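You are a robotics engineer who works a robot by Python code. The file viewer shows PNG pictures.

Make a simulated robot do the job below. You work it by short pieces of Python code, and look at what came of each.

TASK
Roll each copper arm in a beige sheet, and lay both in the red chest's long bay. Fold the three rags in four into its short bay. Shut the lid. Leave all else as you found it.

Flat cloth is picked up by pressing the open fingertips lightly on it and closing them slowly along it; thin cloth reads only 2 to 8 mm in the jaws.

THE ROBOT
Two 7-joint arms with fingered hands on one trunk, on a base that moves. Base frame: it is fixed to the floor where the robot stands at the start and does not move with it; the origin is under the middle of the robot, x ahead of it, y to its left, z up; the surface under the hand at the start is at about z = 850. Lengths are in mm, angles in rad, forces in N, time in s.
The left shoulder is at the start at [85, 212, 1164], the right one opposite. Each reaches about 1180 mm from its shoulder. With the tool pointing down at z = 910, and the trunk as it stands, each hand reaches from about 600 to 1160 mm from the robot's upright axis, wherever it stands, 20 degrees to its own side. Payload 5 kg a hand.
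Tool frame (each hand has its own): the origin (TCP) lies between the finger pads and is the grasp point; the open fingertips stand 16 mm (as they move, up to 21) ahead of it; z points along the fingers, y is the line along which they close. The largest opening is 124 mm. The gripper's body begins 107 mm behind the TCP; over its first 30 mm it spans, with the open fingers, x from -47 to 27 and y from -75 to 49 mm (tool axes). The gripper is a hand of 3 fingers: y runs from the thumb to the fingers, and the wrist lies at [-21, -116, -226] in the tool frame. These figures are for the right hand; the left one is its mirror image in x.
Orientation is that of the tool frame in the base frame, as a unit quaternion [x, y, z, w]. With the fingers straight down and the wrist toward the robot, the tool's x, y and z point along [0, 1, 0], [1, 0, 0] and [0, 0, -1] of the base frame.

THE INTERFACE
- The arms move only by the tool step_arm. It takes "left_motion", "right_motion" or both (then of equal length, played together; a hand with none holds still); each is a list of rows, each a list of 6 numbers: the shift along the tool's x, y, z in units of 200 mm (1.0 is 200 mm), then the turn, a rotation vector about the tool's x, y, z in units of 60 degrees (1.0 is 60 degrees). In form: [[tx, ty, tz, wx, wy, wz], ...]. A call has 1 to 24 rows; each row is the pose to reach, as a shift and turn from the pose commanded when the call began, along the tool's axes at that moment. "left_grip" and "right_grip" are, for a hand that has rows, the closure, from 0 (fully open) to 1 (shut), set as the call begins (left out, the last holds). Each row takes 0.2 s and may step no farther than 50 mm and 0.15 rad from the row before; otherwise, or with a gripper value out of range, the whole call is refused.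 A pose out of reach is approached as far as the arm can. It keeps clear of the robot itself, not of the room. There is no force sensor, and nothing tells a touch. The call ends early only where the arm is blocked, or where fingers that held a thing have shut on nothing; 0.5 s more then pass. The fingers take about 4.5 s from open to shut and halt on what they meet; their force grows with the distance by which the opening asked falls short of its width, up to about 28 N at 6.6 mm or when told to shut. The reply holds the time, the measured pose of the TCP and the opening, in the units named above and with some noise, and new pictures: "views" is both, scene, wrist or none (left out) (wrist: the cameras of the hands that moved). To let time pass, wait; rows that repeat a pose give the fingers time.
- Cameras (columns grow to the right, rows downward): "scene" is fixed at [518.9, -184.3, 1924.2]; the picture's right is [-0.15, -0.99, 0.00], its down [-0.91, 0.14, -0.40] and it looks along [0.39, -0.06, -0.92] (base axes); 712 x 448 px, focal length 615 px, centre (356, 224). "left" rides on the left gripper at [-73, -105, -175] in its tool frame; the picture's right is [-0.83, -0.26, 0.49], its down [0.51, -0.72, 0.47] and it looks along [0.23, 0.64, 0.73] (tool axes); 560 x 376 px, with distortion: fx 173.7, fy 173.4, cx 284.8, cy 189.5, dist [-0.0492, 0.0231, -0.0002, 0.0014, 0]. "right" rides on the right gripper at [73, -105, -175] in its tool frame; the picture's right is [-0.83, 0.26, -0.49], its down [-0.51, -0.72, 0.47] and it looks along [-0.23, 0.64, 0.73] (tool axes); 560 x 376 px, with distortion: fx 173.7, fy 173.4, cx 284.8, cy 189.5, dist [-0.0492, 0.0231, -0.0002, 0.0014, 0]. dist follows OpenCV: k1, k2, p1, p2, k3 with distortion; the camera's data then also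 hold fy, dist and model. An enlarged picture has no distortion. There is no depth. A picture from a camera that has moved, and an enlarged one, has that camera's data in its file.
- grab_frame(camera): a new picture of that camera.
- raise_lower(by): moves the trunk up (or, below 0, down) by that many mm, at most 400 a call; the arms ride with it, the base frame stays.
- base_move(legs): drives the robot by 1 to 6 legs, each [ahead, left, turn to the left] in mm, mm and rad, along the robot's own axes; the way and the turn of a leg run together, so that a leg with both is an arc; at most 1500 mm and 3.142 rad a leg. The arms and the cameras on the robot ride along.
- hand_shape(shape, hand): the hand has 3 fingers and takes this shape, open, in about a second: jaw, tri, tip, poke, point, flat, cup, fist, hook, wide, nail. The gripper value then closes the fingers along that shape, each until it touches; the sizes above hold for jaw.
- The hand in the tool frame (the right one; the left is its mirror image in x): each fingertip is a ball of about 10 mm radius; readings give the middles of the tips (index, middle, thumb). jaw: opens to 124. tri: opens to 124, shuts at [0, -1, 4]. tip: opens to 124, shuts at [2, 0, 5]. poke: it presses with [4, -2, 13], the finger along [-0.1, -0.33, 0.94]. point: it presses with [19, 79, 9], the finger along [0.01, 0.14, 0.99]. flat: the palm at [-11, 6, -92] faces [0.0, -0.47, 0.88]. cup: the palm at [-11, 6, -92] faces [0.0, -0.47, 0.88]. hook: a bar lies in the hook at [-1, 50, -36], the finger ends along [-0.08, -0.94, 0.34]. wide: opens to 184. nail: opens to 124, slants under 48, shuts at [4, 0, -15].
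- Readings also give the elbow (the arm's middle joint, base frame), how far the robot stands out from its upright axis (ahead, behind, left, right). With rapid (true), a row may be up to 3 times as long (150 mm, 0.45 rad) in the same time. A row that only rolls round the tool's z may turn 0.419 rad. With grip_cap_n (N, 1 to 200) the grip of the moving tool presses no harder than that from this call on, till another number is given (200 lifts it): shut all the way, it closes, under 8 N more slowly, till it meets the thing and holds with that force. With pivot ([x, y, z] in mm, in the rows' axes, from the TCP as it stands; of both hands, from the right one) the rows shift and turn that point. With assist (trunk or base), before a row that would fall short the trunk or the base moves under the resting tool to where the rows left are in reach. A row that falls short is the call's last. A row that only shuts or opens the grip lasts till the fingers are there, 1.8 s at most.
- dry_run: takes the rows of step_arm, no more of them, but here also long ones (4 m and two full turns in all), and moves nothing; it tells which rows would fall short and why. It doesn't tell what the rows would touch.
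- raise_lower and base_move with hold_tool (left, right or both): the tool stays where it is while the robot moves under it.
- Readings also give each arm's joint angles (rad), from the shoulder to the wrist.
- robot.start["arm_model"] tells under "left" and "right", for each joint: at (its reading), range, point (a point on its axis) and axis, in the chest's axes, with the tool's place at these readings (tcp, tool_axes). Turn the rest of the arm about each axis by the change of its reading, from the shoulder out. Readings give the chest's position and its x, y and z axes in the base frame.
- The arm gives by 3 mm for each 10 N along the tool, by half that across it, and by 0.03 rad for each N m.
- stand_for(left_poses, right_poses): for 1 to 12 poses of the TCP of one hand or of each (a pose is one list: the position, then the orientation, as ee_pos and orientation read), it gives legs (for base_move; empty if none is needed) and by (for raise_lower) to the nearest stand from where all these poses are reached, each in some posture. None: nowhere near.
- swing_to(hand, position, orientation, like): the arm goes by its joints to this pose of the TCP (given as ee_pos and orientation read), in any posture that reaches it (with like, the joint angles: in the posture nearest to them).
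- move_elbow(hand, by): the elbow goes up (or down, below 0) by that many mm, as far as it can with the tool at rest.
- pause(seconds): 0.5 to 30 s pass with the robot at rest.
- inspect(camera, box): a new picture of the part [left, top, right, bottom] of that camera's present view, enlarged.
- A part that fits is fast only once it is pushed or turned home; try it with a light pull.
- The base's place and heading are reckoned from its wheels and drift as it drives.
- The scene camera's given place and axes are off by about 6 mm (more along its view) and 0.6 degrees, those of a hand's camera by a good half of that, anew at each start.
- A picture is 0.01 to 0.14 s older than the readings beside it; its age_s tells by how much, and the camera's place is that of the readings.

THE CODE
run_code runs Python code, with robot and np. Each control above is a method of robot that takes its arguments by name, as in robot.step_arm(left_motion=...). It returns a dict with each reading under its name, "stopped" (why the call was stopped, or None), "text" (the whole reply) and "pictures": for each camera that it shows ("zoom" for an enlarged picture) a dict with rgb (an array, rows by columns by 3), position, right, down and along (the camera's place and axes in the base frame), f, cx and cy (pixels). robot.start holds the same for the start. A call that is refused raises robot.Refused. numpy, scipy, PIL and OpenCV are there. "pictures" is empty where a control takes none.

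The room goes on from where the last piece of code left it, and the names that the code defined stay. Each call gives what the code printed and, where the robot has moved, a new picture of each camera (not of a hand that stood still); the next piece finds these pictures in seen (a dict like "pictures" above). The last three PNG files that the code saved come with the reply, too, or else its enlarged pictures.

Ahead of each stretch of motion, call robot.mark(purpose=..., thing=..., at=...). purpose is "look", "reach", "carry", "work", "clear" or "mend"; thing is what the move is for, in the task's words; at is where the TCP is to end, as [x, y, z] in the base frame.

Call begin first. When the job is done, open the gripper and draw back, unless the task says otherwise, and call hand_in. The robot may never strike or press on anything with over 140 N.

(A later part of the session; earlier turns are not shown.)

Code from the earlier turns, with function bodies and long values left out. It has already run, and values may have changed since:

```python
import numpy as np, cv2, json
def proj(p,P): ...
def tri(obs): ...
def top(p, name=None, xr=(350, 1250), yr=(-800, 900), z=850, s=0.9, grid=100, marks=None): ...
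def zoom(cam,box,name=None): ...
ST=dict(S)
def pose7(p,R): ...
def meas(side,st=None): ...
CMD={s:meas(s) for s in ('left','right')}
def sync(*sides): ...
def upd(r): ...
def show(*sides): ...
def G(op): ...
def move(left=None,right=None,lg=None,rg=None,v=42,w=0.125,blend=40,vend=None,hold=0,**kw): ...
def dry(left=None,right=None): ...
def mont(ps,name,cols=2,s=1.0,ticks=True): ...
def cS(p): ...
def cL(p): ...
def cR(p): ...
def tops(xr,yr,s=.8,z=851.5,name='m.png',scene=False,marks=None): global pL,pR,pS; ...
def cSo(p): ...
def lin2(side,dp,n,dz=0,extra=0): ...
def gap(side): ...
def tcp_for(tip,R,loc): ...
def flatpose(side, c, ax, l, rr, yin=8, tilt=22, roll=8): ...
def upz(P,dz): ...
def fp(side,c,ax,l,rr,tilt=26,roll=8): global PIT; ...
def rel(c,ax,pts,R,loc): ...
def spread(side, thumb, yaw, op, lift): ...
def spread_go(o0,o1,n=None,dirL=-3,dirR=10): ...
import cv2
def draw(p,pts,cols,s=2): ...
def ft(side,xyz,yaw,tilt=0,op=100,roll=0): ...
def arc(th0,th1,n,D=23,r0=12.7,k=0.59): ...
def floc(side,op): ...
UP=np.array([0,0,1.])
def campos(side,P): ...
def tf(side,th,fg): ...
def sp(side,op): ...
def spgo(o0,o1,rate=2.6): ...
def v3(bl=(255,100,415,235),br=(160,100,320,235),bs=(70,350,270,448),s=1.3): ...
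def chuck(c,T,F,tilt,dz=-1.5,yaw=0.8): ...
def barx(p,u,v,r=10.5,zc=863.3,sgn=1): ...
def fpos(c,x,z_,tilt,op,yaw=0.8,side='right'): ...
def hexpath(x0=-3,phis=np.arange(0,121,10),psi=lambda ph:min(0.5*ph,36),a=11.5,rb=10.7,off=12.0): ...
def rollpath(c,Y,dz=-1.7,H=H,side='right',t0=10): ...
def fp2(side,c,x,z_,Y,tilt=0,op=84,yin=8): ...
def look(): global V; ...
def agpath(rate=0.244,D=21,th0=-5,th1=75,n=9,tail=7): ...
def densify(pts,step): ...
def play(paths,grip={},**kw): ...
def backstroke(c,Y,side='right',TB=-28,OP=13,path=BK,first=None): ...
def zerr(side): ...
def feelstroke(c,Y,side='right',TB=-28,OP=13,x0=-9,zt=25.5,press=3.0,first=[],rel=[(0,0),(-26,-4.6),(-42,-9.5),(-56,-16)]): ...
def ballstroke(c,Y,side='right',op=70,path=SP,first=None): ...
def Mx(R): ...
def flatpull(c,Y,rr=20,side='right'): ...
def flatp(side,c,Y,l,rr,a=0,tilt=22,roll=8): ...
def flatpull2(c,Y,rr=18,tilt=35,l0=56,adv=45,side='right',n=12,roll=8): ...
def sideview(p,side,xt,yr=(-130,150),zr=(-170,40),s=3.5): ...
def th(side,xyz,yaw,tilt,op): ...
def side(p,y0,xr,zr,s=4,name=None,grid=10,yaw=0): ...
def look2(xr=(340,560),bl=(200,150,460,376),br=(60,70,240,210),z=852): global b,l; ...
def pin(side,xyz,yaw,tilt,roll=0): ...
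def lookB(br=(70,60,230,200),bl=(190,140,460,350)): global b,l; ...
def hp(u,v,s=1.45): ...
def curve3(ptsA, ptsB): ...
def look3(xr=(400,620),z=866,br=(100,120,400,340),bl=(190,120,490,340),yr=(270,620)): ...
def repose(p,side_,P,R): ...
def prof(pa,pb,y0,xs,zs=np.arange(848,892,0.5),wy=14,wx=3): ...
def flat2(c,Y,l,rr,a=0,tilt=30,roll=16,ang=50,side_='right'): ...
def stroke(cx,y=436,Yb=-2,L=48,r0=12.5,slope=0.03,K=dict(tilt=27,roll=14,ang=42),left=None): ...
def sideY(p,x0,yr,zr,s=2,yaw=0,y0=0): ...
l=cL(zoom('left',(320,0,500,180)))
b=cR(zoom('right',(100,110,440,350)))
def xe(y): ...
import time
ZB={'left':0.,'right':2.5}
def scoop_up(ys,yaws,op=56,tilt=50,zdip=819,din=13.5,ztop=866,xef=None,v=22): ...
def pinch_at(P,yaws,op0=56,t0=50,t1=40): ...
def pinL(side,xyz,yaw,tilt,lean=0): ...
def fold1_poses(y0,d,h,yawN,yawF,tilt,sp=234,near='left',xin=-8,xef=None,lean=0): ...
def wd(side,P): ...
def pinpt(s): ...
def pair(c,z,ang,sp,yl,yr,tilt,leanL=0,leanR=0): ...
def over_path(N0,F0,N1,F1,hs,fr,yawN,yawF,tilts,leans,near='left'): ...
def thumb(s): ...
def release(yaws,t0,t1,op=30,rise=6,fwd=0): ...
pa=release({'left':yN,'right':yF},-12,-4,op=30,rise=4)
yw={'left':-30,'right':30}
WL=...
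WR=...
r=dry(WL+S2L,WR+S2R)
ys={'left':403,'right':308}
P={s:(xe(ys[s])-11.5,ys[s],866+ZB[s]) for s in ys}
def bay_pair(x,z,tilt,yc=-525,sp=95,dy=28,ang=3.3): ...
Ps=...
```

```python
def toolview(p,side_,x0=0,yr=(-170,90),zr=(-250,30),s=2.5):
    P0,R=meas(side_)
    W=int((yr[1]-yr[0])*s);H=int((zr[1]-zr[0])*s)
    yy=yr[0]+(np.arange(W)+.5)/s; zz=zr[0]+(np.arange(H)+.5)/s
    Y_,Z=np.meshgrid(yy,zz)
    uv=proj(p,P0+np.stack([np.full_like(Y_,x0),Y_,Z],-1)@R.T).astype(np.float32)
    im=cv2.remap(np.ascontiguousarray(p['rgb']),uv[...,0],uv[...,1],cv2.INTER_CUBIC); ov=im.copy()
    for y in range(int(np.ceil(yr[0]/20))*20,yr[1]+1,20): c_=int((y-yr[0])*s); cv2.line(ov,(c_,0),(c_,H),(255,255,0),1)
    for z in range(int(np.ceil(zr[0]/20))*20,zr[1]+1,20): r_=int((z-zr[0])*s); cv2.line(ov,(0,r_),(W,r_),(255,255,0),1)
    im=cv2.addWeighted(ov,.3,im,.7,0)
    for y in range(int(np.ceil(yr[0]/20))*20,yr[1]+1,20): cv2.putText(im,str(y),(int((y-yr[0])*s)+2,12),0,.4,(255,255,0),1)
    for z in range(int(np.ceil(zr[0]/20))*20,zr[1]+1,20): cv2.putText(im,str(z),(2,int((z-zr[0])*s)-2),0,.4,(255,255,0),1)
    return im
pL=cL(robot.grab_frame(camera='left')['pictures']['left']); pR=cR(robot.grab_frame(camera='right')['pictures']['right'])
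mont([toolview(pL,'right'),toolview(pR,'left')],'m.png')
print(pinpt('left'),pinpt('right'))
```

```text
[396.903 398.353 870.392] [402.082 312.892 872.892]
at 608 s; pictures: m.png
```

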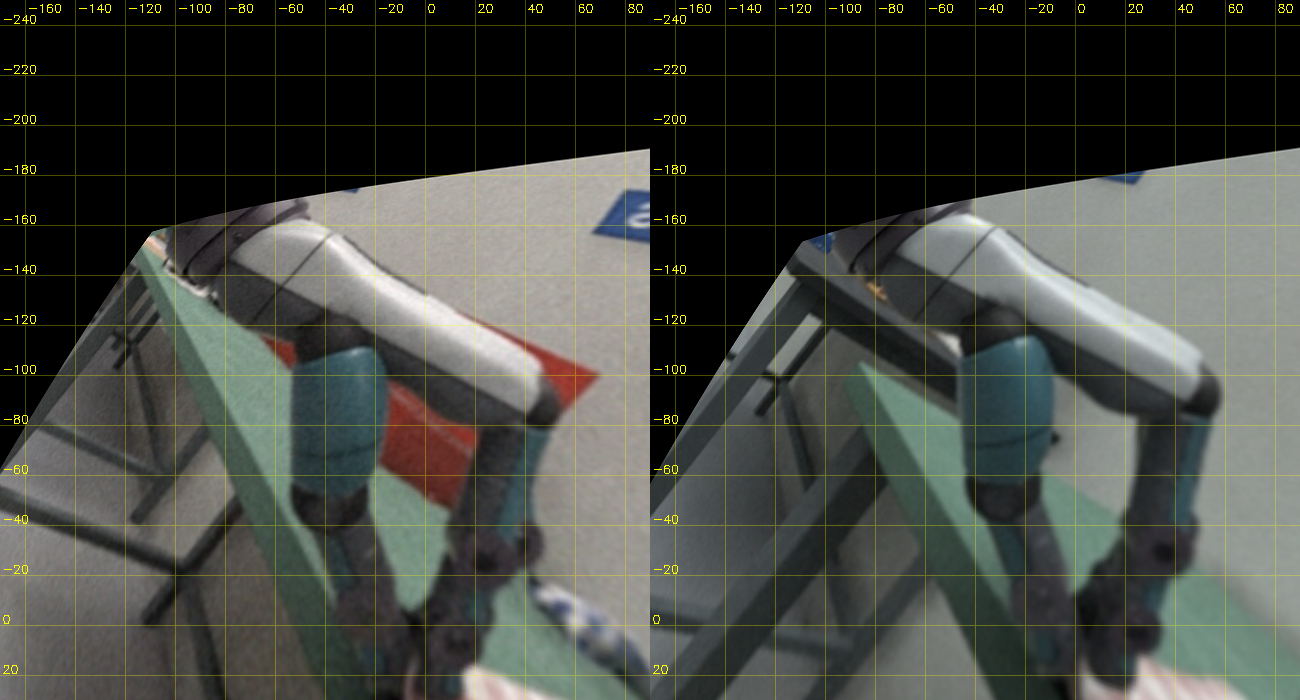

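```python
def hand_balls(side_,P,op=0):
    o=op/2
    ch=[[((0,-11-o,4),10),((0,-22-o*.85,-12),12),((2,-36-o*.45,-52),16),((5,-33,-110),19)],
        [((8,10+o,5),10),((10,30+o*.7,-30),12),((12,42,-90),13)],[((-16,10+o,5),10),((-16,30+o*.7,-30),12),((-16,42,-90),13)],
        [((10,30,-100),18),((5,-55,-142),24)],[((-20,30,-100),18),((-22,-55,-142),24)],
        [((-15,-80,-170),38),((-21,-116,-226),45)],[((73,-105,-175),22),((40,-110,-190),22)]]
    B=[]
    for c in ch:
        for (a,ra),(b_,rb) in zip(c[:-1],c[1:]):
            for t in np.linspace(0,1,6): B.append(np.r_[np.array(a)*(1-t)+np.array(b_)*t,ra*(1-t)+rb*t])
    B=np.array(B)
    if side_=='left': B[:,0]*=-1
    return P[0]+B[:,:3]@Mx(P[1]).T,B[:,3]
def hh(PL,PR,op=0):
    a,ra=hand_balls('left',PL,op); b_,rb=hand_balls('right',PR,op)
    return round(float((np.linalg.norm(a[:,None]-b_[None],axis=2)-ra[:,None]-rb[None]).min()),1)
def bay_pair(x,z,tilt,yc=-525,sp=86,dy=22,ang=3.3,roll=10,zb=True):
    a=np.radians(ang); e=np.array([-np.sin(a),np.cos(a),0]); C=np.array([x,yc+(x-870)*np.tan(a),z])
    return pin('left',C+e*sp/2,ang-dy,tilt,-roll),pin('right',C-e*sp/2+UP*(ZB['right'] if zb else 0),ang+dy,tilt,roll)
print(hh(CMD['left'],CMD['right']))
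for tilt in (0,10,20,30):
    print(tilt,[(dy,roll,hh(*bay_pair(900,900,tilt,dy=dy,roll=roll))) for dy in (15,22,30) for roll in (0,8,14)])
P_=bay_pair(900,900,10); print(P_[0][0]+P_[0][1]@np.array([21,-116,-226.]),P_[1][0]+P_[1][1]@np.array([-21,-116,-226.]))
Ps=[bay_pair(945,1140,20),bay_pair(800,990,20),bay_pair(922,885,8)]
r=robot.stand_for(left_poses=[pose7(*p[0]) for p in Ps],right_poses=[pose7(*p[1]) for p in Ps]); print(r['text'])
```

```text
43.0
0 [(15, 0, -40.0), (15, 8, 3.6), (15, 14, 42.7), (22, 0, -18.1), (22, 8, 29.1), (22, 14, 36.5), (30, 0, -5.1), (30, 8, 17.8), (30, 14, 28.9)]
10 [(15, 0, -31.2), (15, 8, 13.8), (15, 14, 46.9), (22, 0, 4.5), (22, 8, 35.6), (22, 14, 43.5), (30, 0, 11.9), (30, 8, 30.0), (30, 14, 37.4)]
20 [(15, 0, -17.7), (15, 8, 20.6), (15, 14, 47.9), (22, 0, 24.2), (22, 8, 42.0), (22, 14, 46.3), (30, 0, 27.6), (30, 8, 38.1), (30, 14, 44.8)]
30 [(15, 0, -6.6), (15, 8, 23.9), (15, 14, 48.3), (22, 0, 36.4), (22, 8, 46.3), (22, 14, 47.6), (30, 0, 35.3), (30, 8, 45.0), (30, 14, 46.2)]
[ 774.115 -379.512 1105.165] [ 793.294 -683.046 1107.233]
legs: [[300.0, -375.0, 0.0]]
by: -100.0
at 608 s; pictures: scene
```

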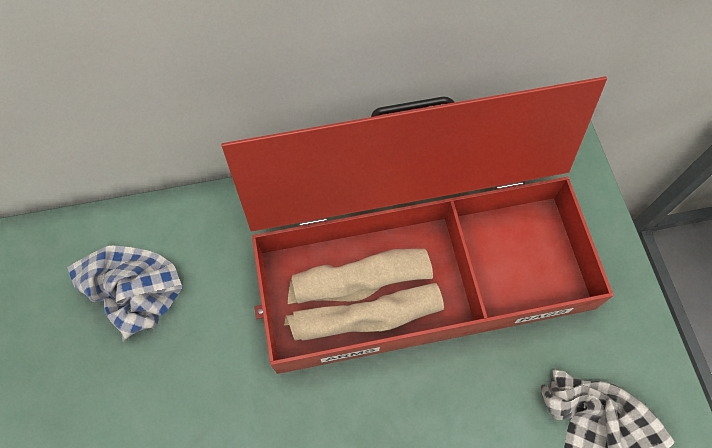

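```python
def pair2(c,z,tilt,sp=86,dy=22,ang=3.3,roll=9,zb=True):
    a=np.radians(ang); e=np.array([-np.sin(a),np.cos(a),0]); C=np.array([c[0],c[1],z])
    return pin('left',C+e*sp/2,ang-dy,tilt,-roll),pin('right',C-e*sp/2+UP*(ZB['right'] if zb else 0),ang+dy,tilt,roll)
K=[pair2((440,357),920,38,dy=28,ang=2,roll=2),pair2((560,360),1045,26,dy=24,roll=7),pair2((630,362),1135,20),pair2((640,362),1215,20)]
print([wd('left',k[0]) for k in K],[hh(*k) for k in K])
r=dry([k[0] for k in K],[k[1] for k in K])
if 'every row' in r['text']:
    robot.mark(purpose='carry',thing='red rag',at=[float(v) for v in K[-1][0][0]])
    move([k[0] for k in K],[k[1] for k in K],v=32,vend=0.2)
    show(); print(ST['left_elbow'],ST['right_elbow'],ST['stands out'] if 'stands out' in ST else None)
    lookB(br=(120,100,440,320),bl=(120,100,440,320))
```

```text
[402, 454, 530, 548] [44.4, 43.6, 43.4, 43.4]
every row is in reach
left fingertips at the last pose, as now bent (base frame): [[644.0, 395.0, 1218.0], [646.0, 420.0, 1213.0], [630.0, 407.0, 1212.0]]
right fingertips at the last pose, as now bent (base frame): [[642.0, 329.0, 1221.0], [654.0, 307.0, 1217.0], [631.0, 313.0, 1215.0]]
left pos [ 636.6  404.4 1220.7] ytr [-19.1  20.2  -9.5] err [ 0.5 -1.9  0.5] open 0.0 tips [[643.0, 393.0, 1219.4], [646.2, 418.5, 1215.1], [631.7, 406.2, 1214.3]]
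right pos [ 640.7  318.3 1223.5] ytr [25.3 20.2  9. ] err [-0.5  0.7  0.8] open 0.0 tips [[641.3, 329.3, 1221.7], [652.6, 307.2, 1218.0], [631.3, 314.4, 1216.2]]
[209.3, 855.1, 1453.9] [340.1, -59.9, 1069.0] [810.0, 260.0, 670.0, 420.0]
at 612 s; pictures: scene, right, left, h.png
```

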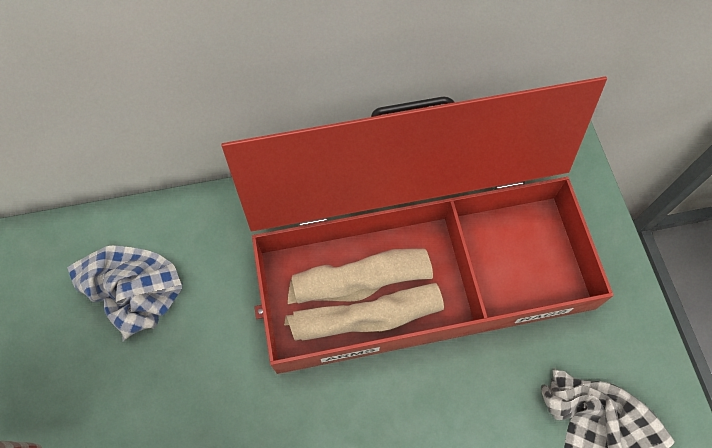

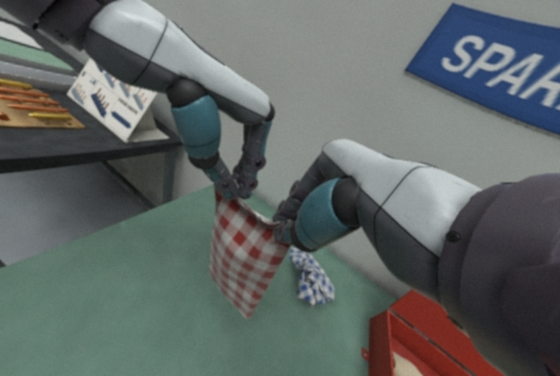

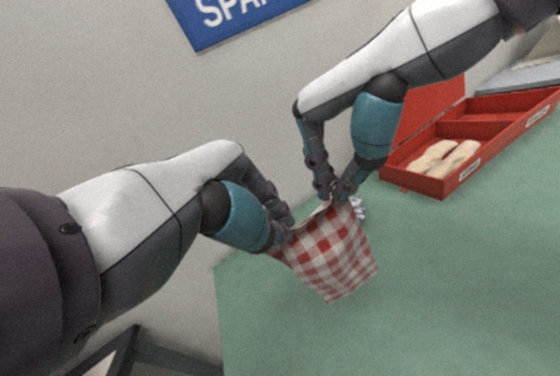

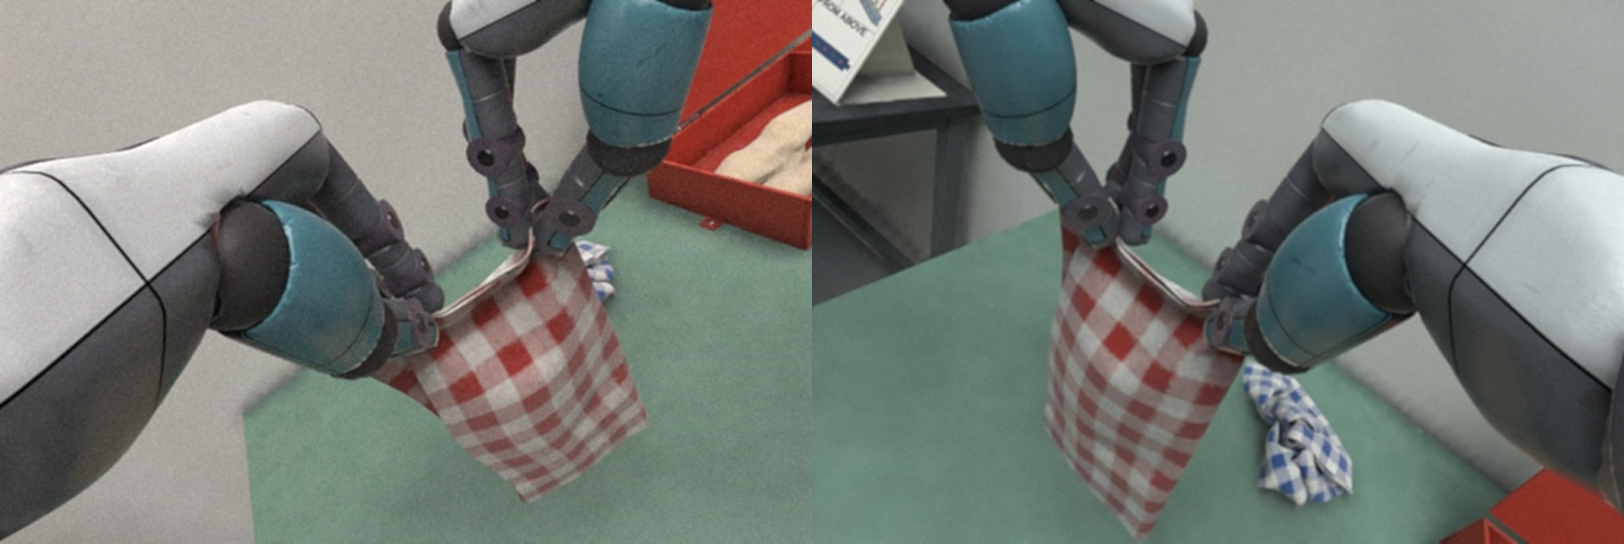

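```python
blueL=cL(zoom('left',(300,150,420,260))); blueR=cR(zoom('right',(260,225,380,320)))
robot.mark(purpose='carry',thing='red rag',at=[710,-165,1220])
r=upd(robot.base_move(legs=[[75,-570,0.0]])); print(r['stopped'],ST['robot x, y, heading'],ST['chest position'])
sync(); show()
lookB(br=(160,60,560,376),bl=(200,0,560,300))
```

```text
None [-46.6, -301.3, -0.013] [-9.0, -302.4, 1305.4]
left pos [ 709.7 -183.  1219.9] ytr [-19.6  20.2  -9.4] err [0. 0. 0.] open 0.0 tips [[716.1, -194.4, 1218.5], [720.6, -169.0, 1212.4], [704.8, -181.1, 1213.5]]
right pos [ 712.9 -269.9 1223.8] ytr [24.7 20.2  9. ] err [0. 0. 0.] open 0.0 tips [[713.6, -259.0, 1222.0], [724.9, -280.9, 1218.1], [703.4, -273.7, 1216.5]]
at 619 s; pictures: scene, right, left, h.png
```

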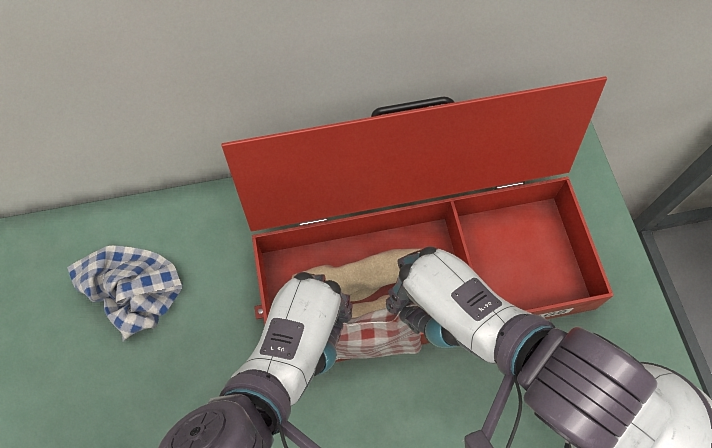

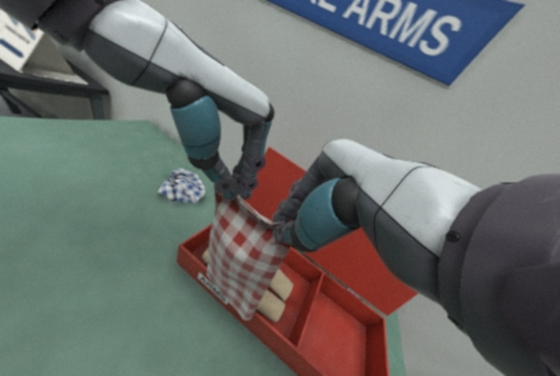

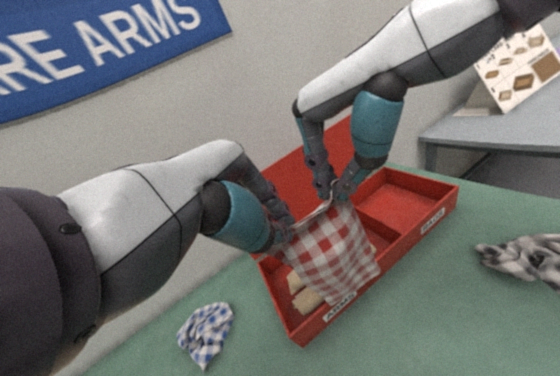

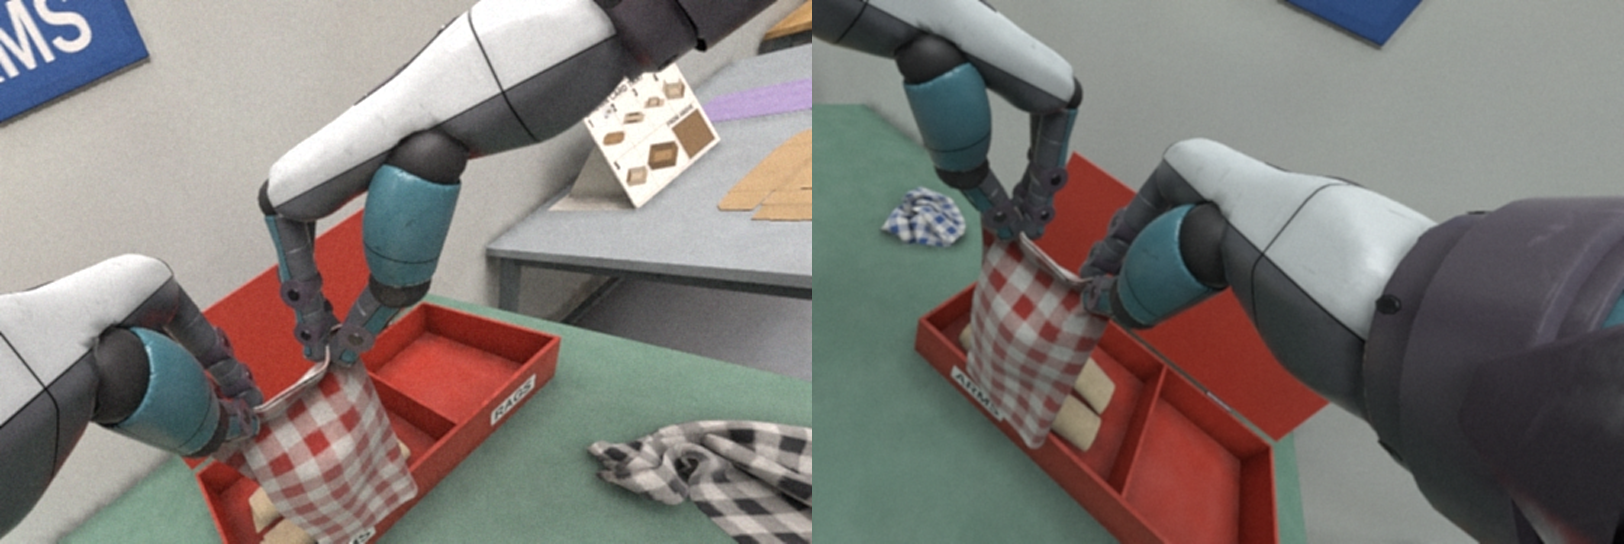

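```python
lz=cL(zoom('left',(330,140,500,260))); bz=cR(zoom('right',(270,250,420,376))); sz=cSo(zoom('scene',(430,160,630,330)))
mont([top(p,None,xr=(720,1020),yr=(-680,-380),z=z_,s=2,grid=20) for p,z_ in ((lz,929),(bz,931),(sz,932))],'m.png',cols=3)
mont([lz,bz,sz],'h.png',cols=3,s=1.0)
```

```text
at 619 s; pictures: m.png
```

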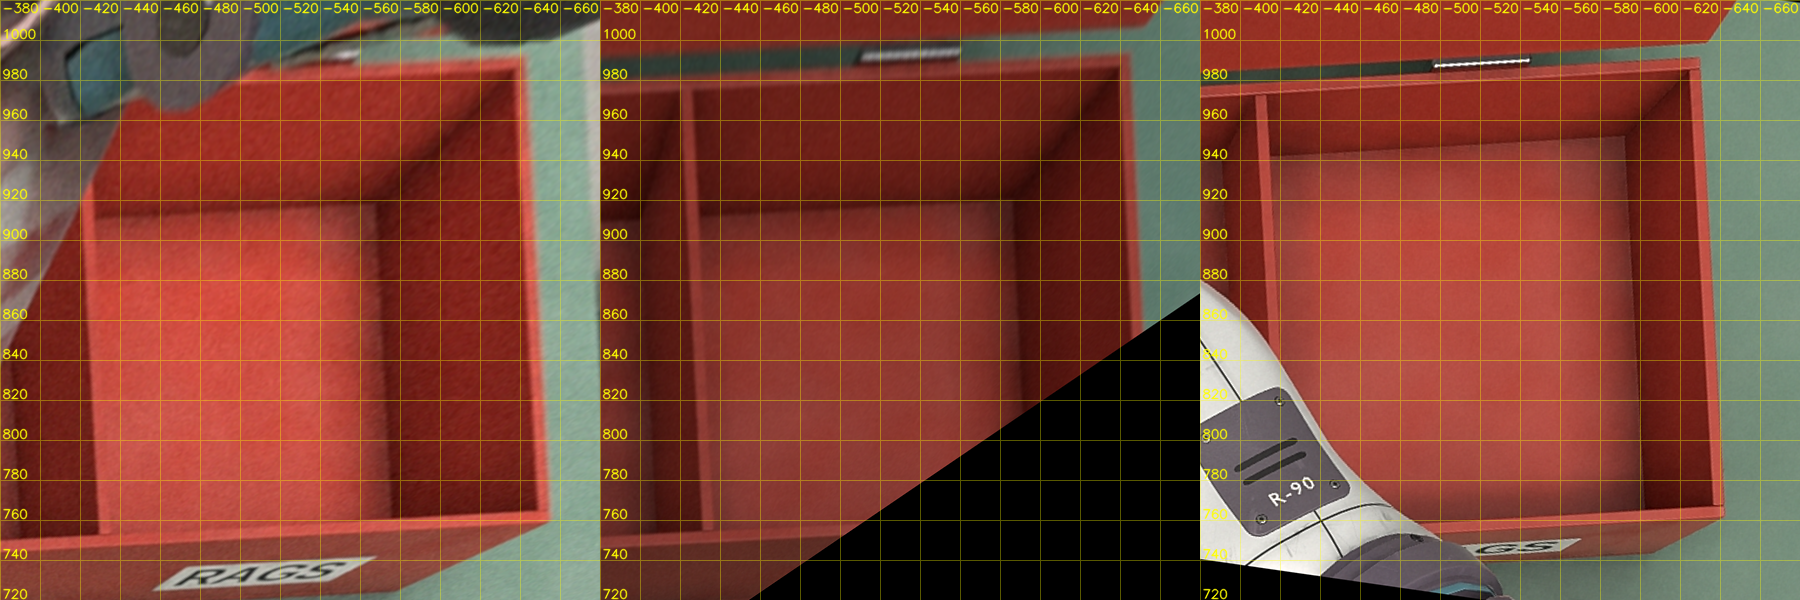

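```python
OFF=np.array([3.,-4,0])
BY=-541  # pinch centre line; the rag reaches a little farther to the left of it
def bp(x,z,tilt,yc=None,**k):
    yc=BY if yc is None else yc
    return pair2((x,yc+(x-871)*np.tan(np.radians(2.8))),z,tilt,ang=2.8,**k)
K=[pair2((800,-440),1222,20),bp(915,1215,20),bp(928,1140,18)]
r=dry([k[0] for k in K+[bp(800,990,15),bp(922,885,8)]],[k[1] for k in K+[bp(800,990,15),bp(922,885,8)]])
if 'every row' in r['text']:
    robot.mark(purpose='carry',thing='red rag',at=[float(v) for v in K[-1][0][0]])
    move([k[0] for k in K],[k[1] for k in K],v=32,vend=0.15)
    show(); time.sleep(1.5)
    lookB(br=(140,130,420,376),bl=(180,130,460,376))
```

```text
every row is in reach
left fingertips at the last pose, as now bent (base frame): [[925.0, -506.0, 886.0], [930.0, -480.0, 882.0], [914.0, -492.0, 885.0]]
right fingertips at the last pose, as now bent (base frame): [[924.0, -572.0, 889.0], [935.0, -593.0, 885.0], [913.0, -586.0, 887.0]]
left pos [ 924.2 -497.5 1144.9] ytr [-19.1  18.1  -9.1] err [-0.5 -3.5 -0.3] open 0.0 tips [[928.6, -508.5, 1142.4], [934.8, -483.3, 1137.3], [919.1, -495.5, 1138.7]]
right pos [ 929.3 -583.7 1147.8] ytr [25.  18.2  9.3] err [ 0.3 -1.1  0.1] open 0.0 tips [[929.8, -572.8, 1145.9], [941.2, -594.7, 1141.8], [919.6, -587.7, 1140.9]]
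at 624 s; pictures: scene, right, left, h.png
```

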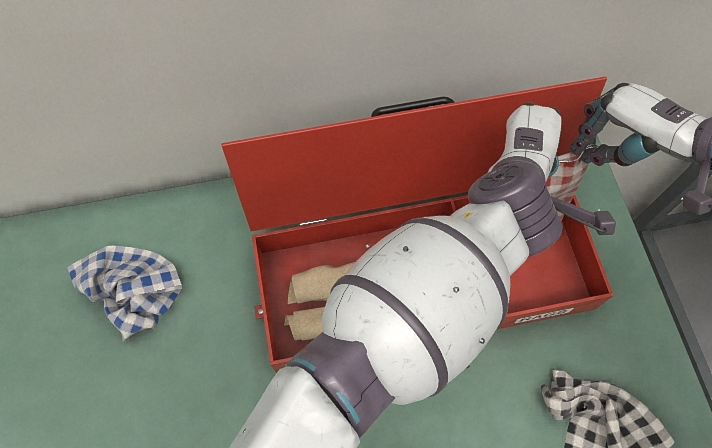

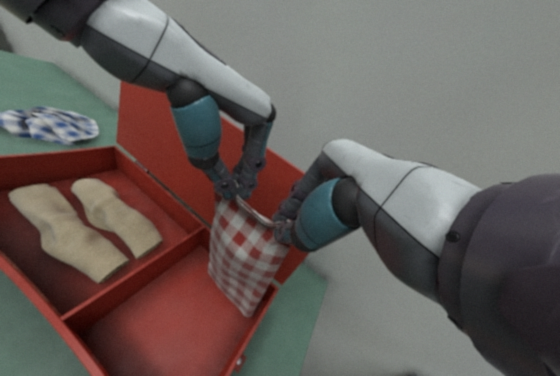

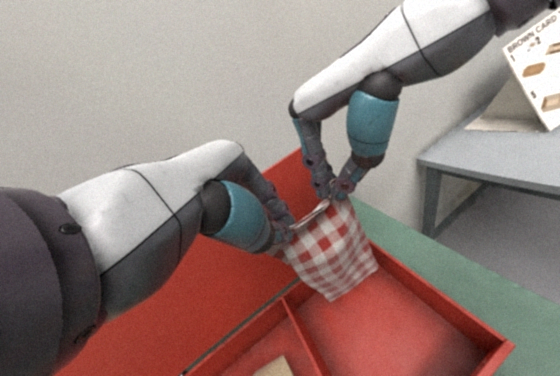

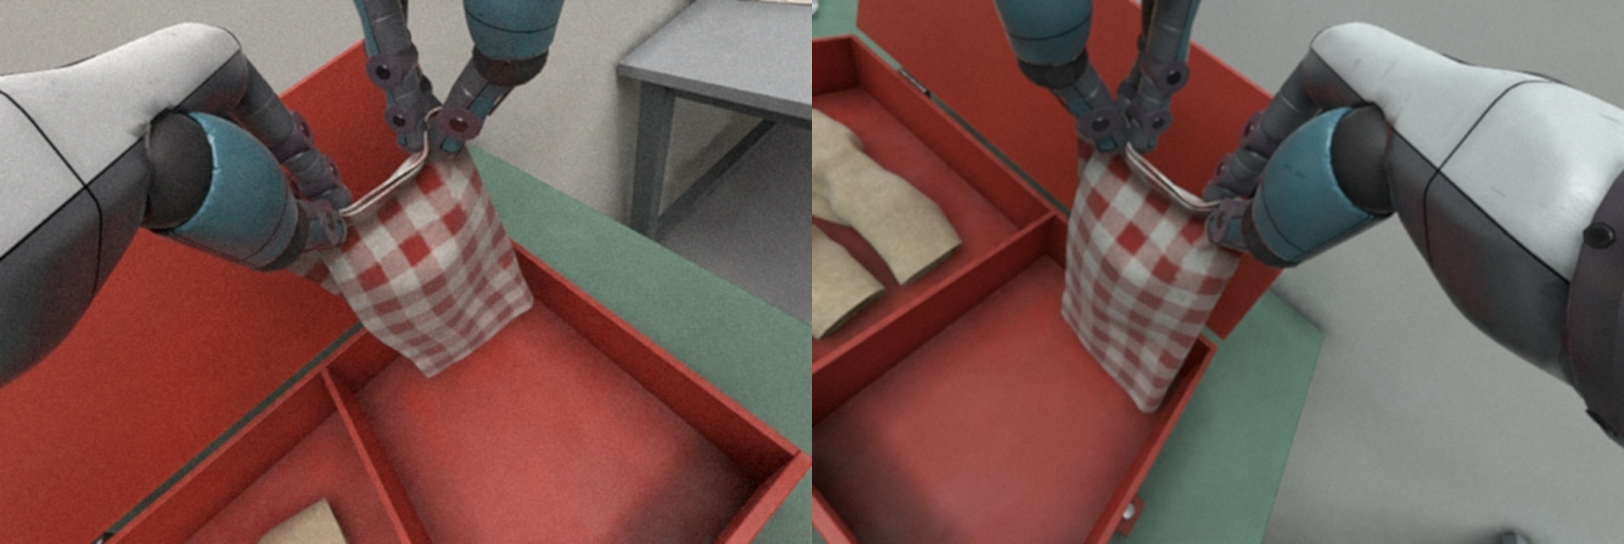

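```python
print(tri([hp(429,377),hp(1062,311)]),tri([hp(532,302),hp(1150,412)]))
print('divider top back',tri([hp(324,367),hp(1055,212)]),'floor corner',tri([hp(358,393),hp(1046,254)]))
print(pinpt('left'),pinpt('right'))
```

```text
(array([ 932.56 , -495.451,  872.148]), [1.5, 1.5]) (array([ 932.386, -627.207,  859.727]), [1.6, 1.6])
divider top back (array([ 978.499, -414.861,  917.78 ]), [1.0, 1.0]) floor corner (array([ 973.049, -421.668,  846.361]), [1.2, 1.2])
[ 925.899 -495.264 1140.   ] [ 930.101 -581.161 1142.5  ]
at 624 s; pictures: none, as the robot has not moved
```

```python
BY=-531
K=[bp(922,1120,18),bp(860,1055,17),bp(790,990,15)]
robot.mark(purpose='work',thing='red rag',at=[float(v) for v in K[-1][0][0]])
move([k[0] for k in K],[k[1] for k in K],v=22,vend=0.2,blend=15)
show()
lookB(br=(140,130,420,376),bl=(180,130,460,376))
mont([top(p,None,xr=(720,1020),yr=(-680,-380),z=858,s=2,grid=20) for p in (l,b)],'m.png')
```

```text
left pos [ 787.  -494.1  995.3] ytr [-19.1  15.2  -9. ] err [ 0.  -3.3  0. ] open 0.0 tips [[791.2, -505.0, 992.4], [797.3, -479.9, 987.4], [781.6, -491.9, 989.3]]
right pos [ 791.1 -580.1  997.2] ytr [24.7 15.2  9.2] err [-0.2 -0.9 -0.6] open 0.0 tips [[791.5, -569.2, 995.0], [802.8, -591.2, 990.9], [781.1, -584.3, 990.8]]
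at 627 s; pictures: scene, right, left, h.png, m.png
```

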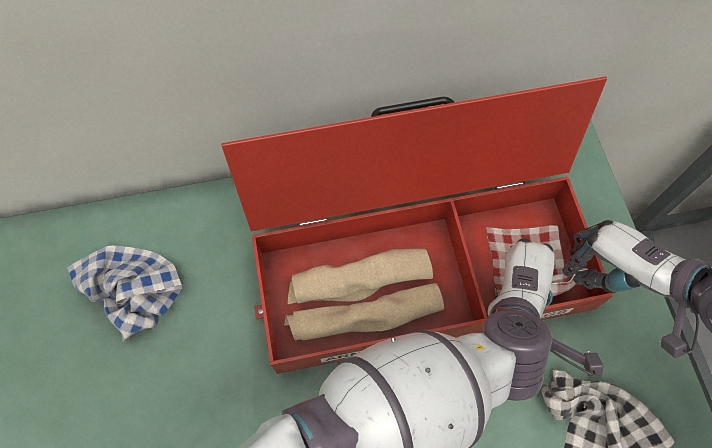

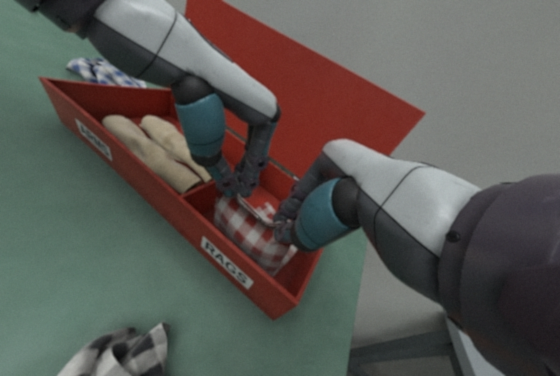

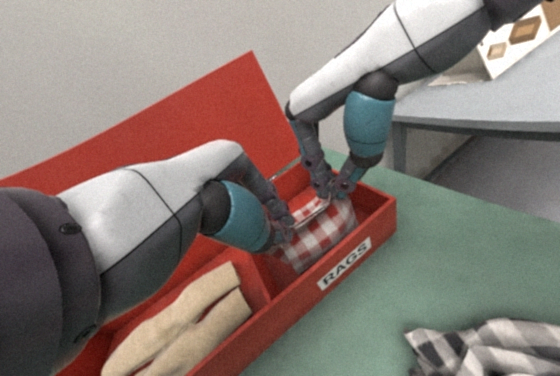

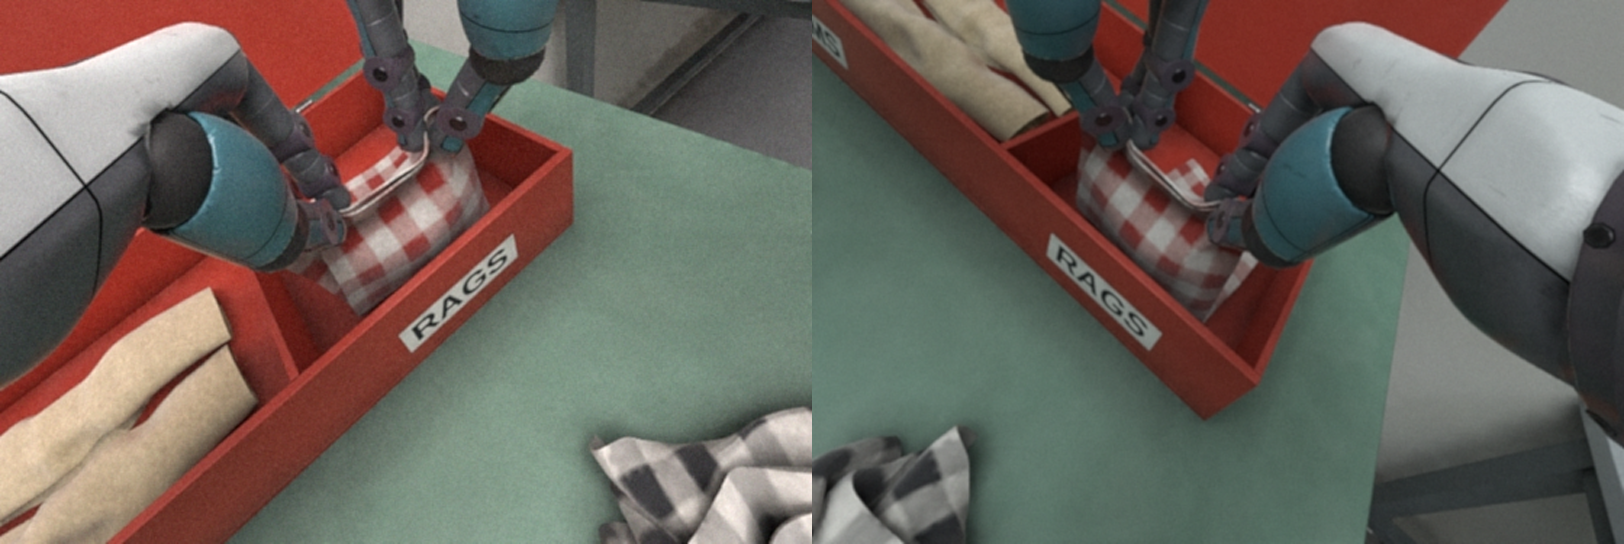

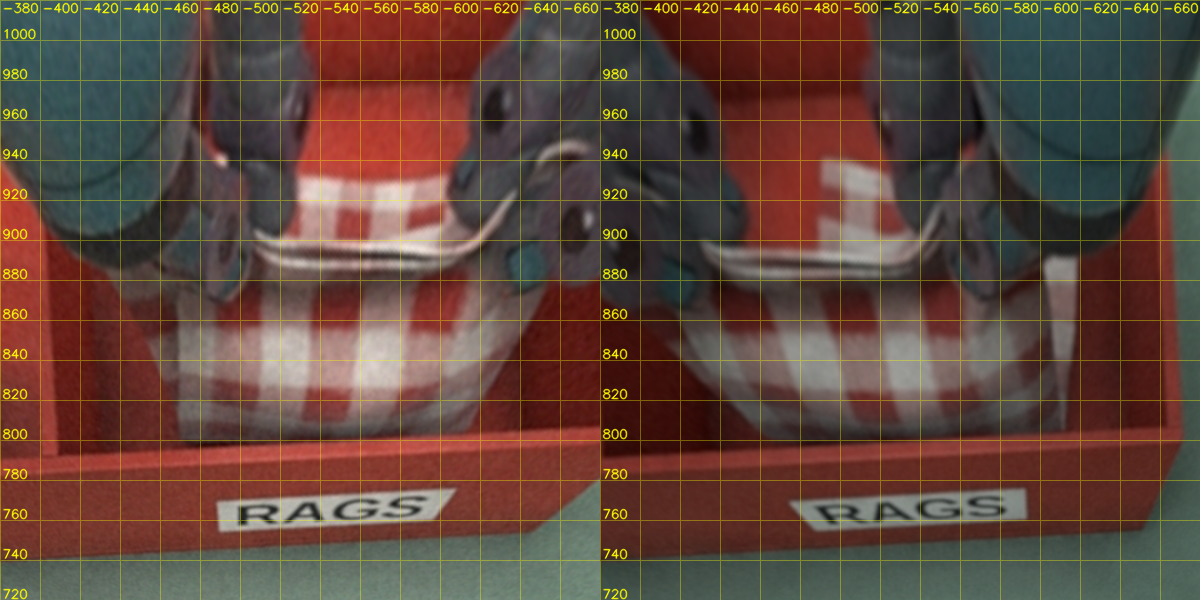

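```python
def baylook(z=860,name='m.png'):
    global sz
    sz=cSo(zoom('scene',(440,170,630,330))); im=top(sz,None,xr=(740,1010),yr=(-670,-400),z=z,s=3,grid=20)
    mont([im,sz],name); 
baylook()
```

```text
at 627 s; pictures: m.png
```

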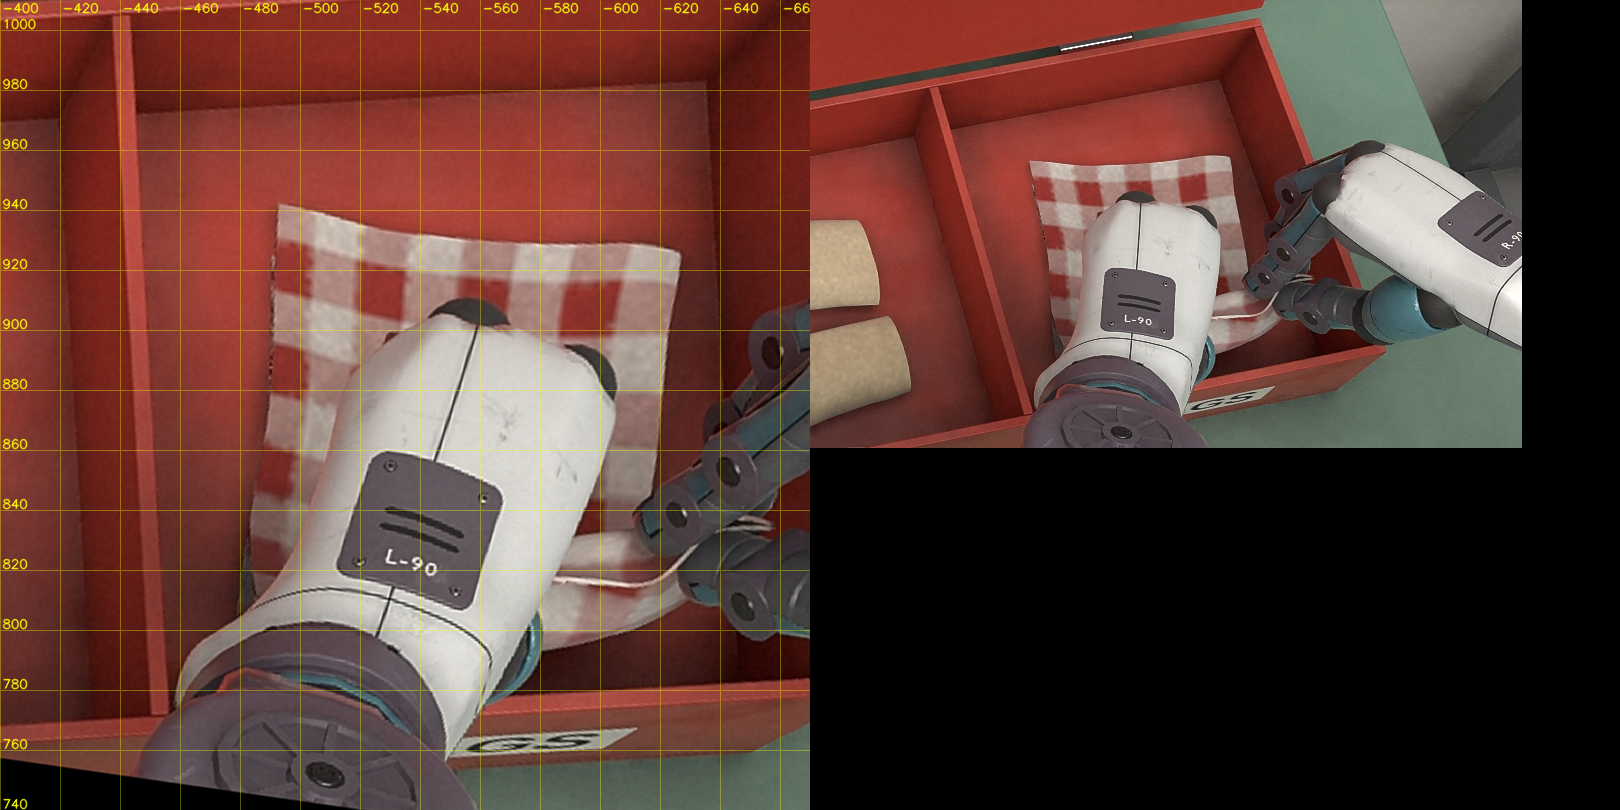

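```python
BAYC=np.array([871,-538.]); BA=np.radians(2.8)
def wallclr(side_,P,op=0):
    B,rad=hand_balls(side_,P,op)
    u=(B[:,0]-BAYC[0])*np.cos(BA)+(B[:,1]-BAYC[1])*np.sin(BA); v=-(B[:,0]-BAYC[0])*np.sin(BA)+(B[:,1]-BAYC[1])*np.cos(BA); z=B[:,2]-ZB[side_]
    out={}
    for n,(u0,u1,v0,v1) in dict(front=(-116,-110,-112,470),back=(110,116,-112,470),right=(-116,116,-112,-106),div=(-116,116,106,112)).items():
        d=np.sqrt(np.maximum(0,np.maximum(u0-u,u-u1))**2+np.maximum(0,np.maximum(v0-v,v-v1))**2+np.maximum(0,z-933)**2)-rad
        out[n]=round(float(d.min()))
    out['lid']=round(float(((118+(z-935)*0.17-u)-rad)[z>925].min())); out['zmin']=round(float((z-rad).min()))
    return out
def bp2(c,z,tilt,ang,yl,yr,rl,rr,sp=86):
    a=np.radians(ang); e=np.array([-np.sin(a),np.cos(a),0]); C=np.array([c[0],c[1],z])
    return pin('left',C+e*sp/2,yl,tilt,rl),pin('right',C-e*sp/2+UP*ZB['right'],yr,tilt,rr)
for a in [(-28,16,-9,9),(-30,10,-14,4),(-32,8,-16,2)]:
    P_=bp2((912,-553),886,6,-6,*a); print(a,hh(*P_),wallclr('left',P_[0]),wallclr('right',P_[1]))
K=[bp2((835,-542),982,12,0,-23,20,-11,7),bp2((880,-549),940,8,-4,-28,13,-13,5),bp2((905,-552),903,6,-6,-30,10,-14,4),bp2((912,-553),886,6,-6,-30,10,-14,4)]
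for k in K: print(hh(*k),wallclr('left',k[0]),wallclr('right',k[1]))
r=dry([k[0] for k in K],[k[1] for k in K])
```

```text
(-28, 16, -9, 9) 34.4 {'front': 109, 'back': 14, 'right': 103, 'div': 39, 'lid': 20, 'zmin': 875} {'front': 90, 'back': 30, 'right': 15, 'div': 143, 'lid': 38, 'zmin': 875}
(-30, 10, -14, 4) 35.9 {'front': 113, 'back': 11, 'right': 105, 'div': 34, 'lid': 15, 'zmin': 873} {'front': 88, 'back': 33, 'right': 19, 'div': 142, 'lid': 41, 'zmin': 876}
(-32, 8, -16, 2) 35.8 {'front': 115, 'back': 9, 'right': 105, 'div': 31, 'lid': 13, 'zmin': 873} {'front': 88, 'back': 34, 'right': 20, 'div': 142, 'lid': 42, 'zmin': 877}
38.5 {'front': 71, 'back': 127, 'right': 136, 'div': 63, 'lid': 123, 'zmin': 971} {'front': 67, 'back': 133, 'right': 59, 'div': 140, 'lid': 131, 'zmin': 971}
36.7 {'front': 92, 'back': 62, 'right': 116, 'div': 51, 'lid': 62, 'zmin': 928} {'front': 77, 'back': 77, 'right': 29, 'div': 141, 'lid': 81, 'zmin': 930}
35.9 {'front': 108, 'back': 22, 'right': 106, 'div': 38, 'lid': 25, 'zmin': 890} {'front': 84, 'back': 42, 'right': 22, 'div': 141, 'lid': 51, 'zmin': 893}
35.9 {'front': 113, 'back': 11, 'right': 105, 'div': 34, 'lid': 15, 'zmin': 873} {'front': 88, 'back': 33, 'right': 19, 'div': 142, 'lid': 41, 'zmin': 876}
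every row is in reach
left fingertips at the last pose, as now bent (base frame): [[919.0, -521.0, 888.0], [929.0, -497.0, 881.0], [911.0, -506.0, 886.0]]
right fingertips at the last pose, as now bent (base frame): [[910.0, -586.0, 889.0], [915.0, -610.0, 887.0], [896.0, -598.0, 888.0]]
at 627 s; pictures: scene
```

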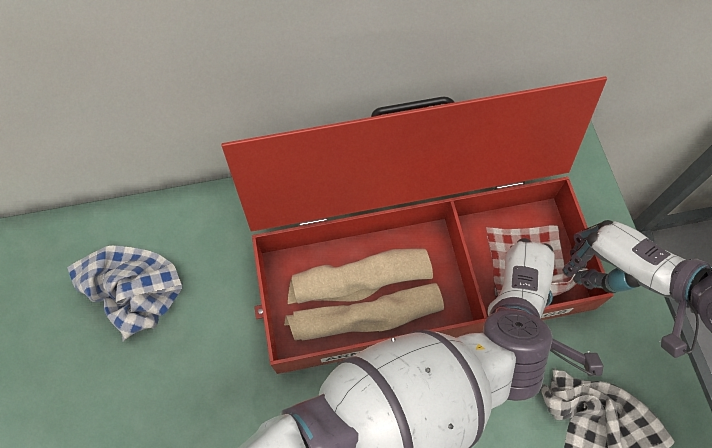

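```python
K=[bp2((835,-542),982,13,0,-22,22,-9,9),bp2((880,-549),940,10,-4,-26,18,-9,9),bp2((904,-553),903,8,-6,-28,16,-9,9),bp2((911,-554),885,8,-6,-28,16,-9,9)]
print(wallclr('left',K[-1][0],20),wallclr('right',K[-1][1],20))
move([k[0] for k in K],[k[1] for k in K],v=22,vend=0.2,blend=20)
show()
lookB(br=(140,130,420,376),bl=(180,130,460,376)); baylook(z=866)
```

```text
{'front': 103, 'back': 12, 'right': 99, 'div': 37, 'lid': 20, 'zmin': 874} {'front': 83, 'back': 28, 'right': 13, 'div': 143, 'lid': 36, 'zmin': 874}
left pos [ 914.5 -512.8  889.3] ytr [-27.9   8.2  -8.9] err [-0.8 -2.6 -1.1] open 0.0 tips [[918.1, -524.5, 885.4], [926.3, -500.1, 880.9], [909.0, -509.4, 884.1]]
right pos [ 905.9 -598.   892. ] ytr [16.3  8.1  9.2] err [-0.2 -0.2 -0.9] open 0.0 tips [[907.4, -587.3, 889.2], [915.3, -610.7, 885.0], [894.8, -601.1, 887.0]]
at 630 s; pictures: scene, right, left, h.png, m.png
```

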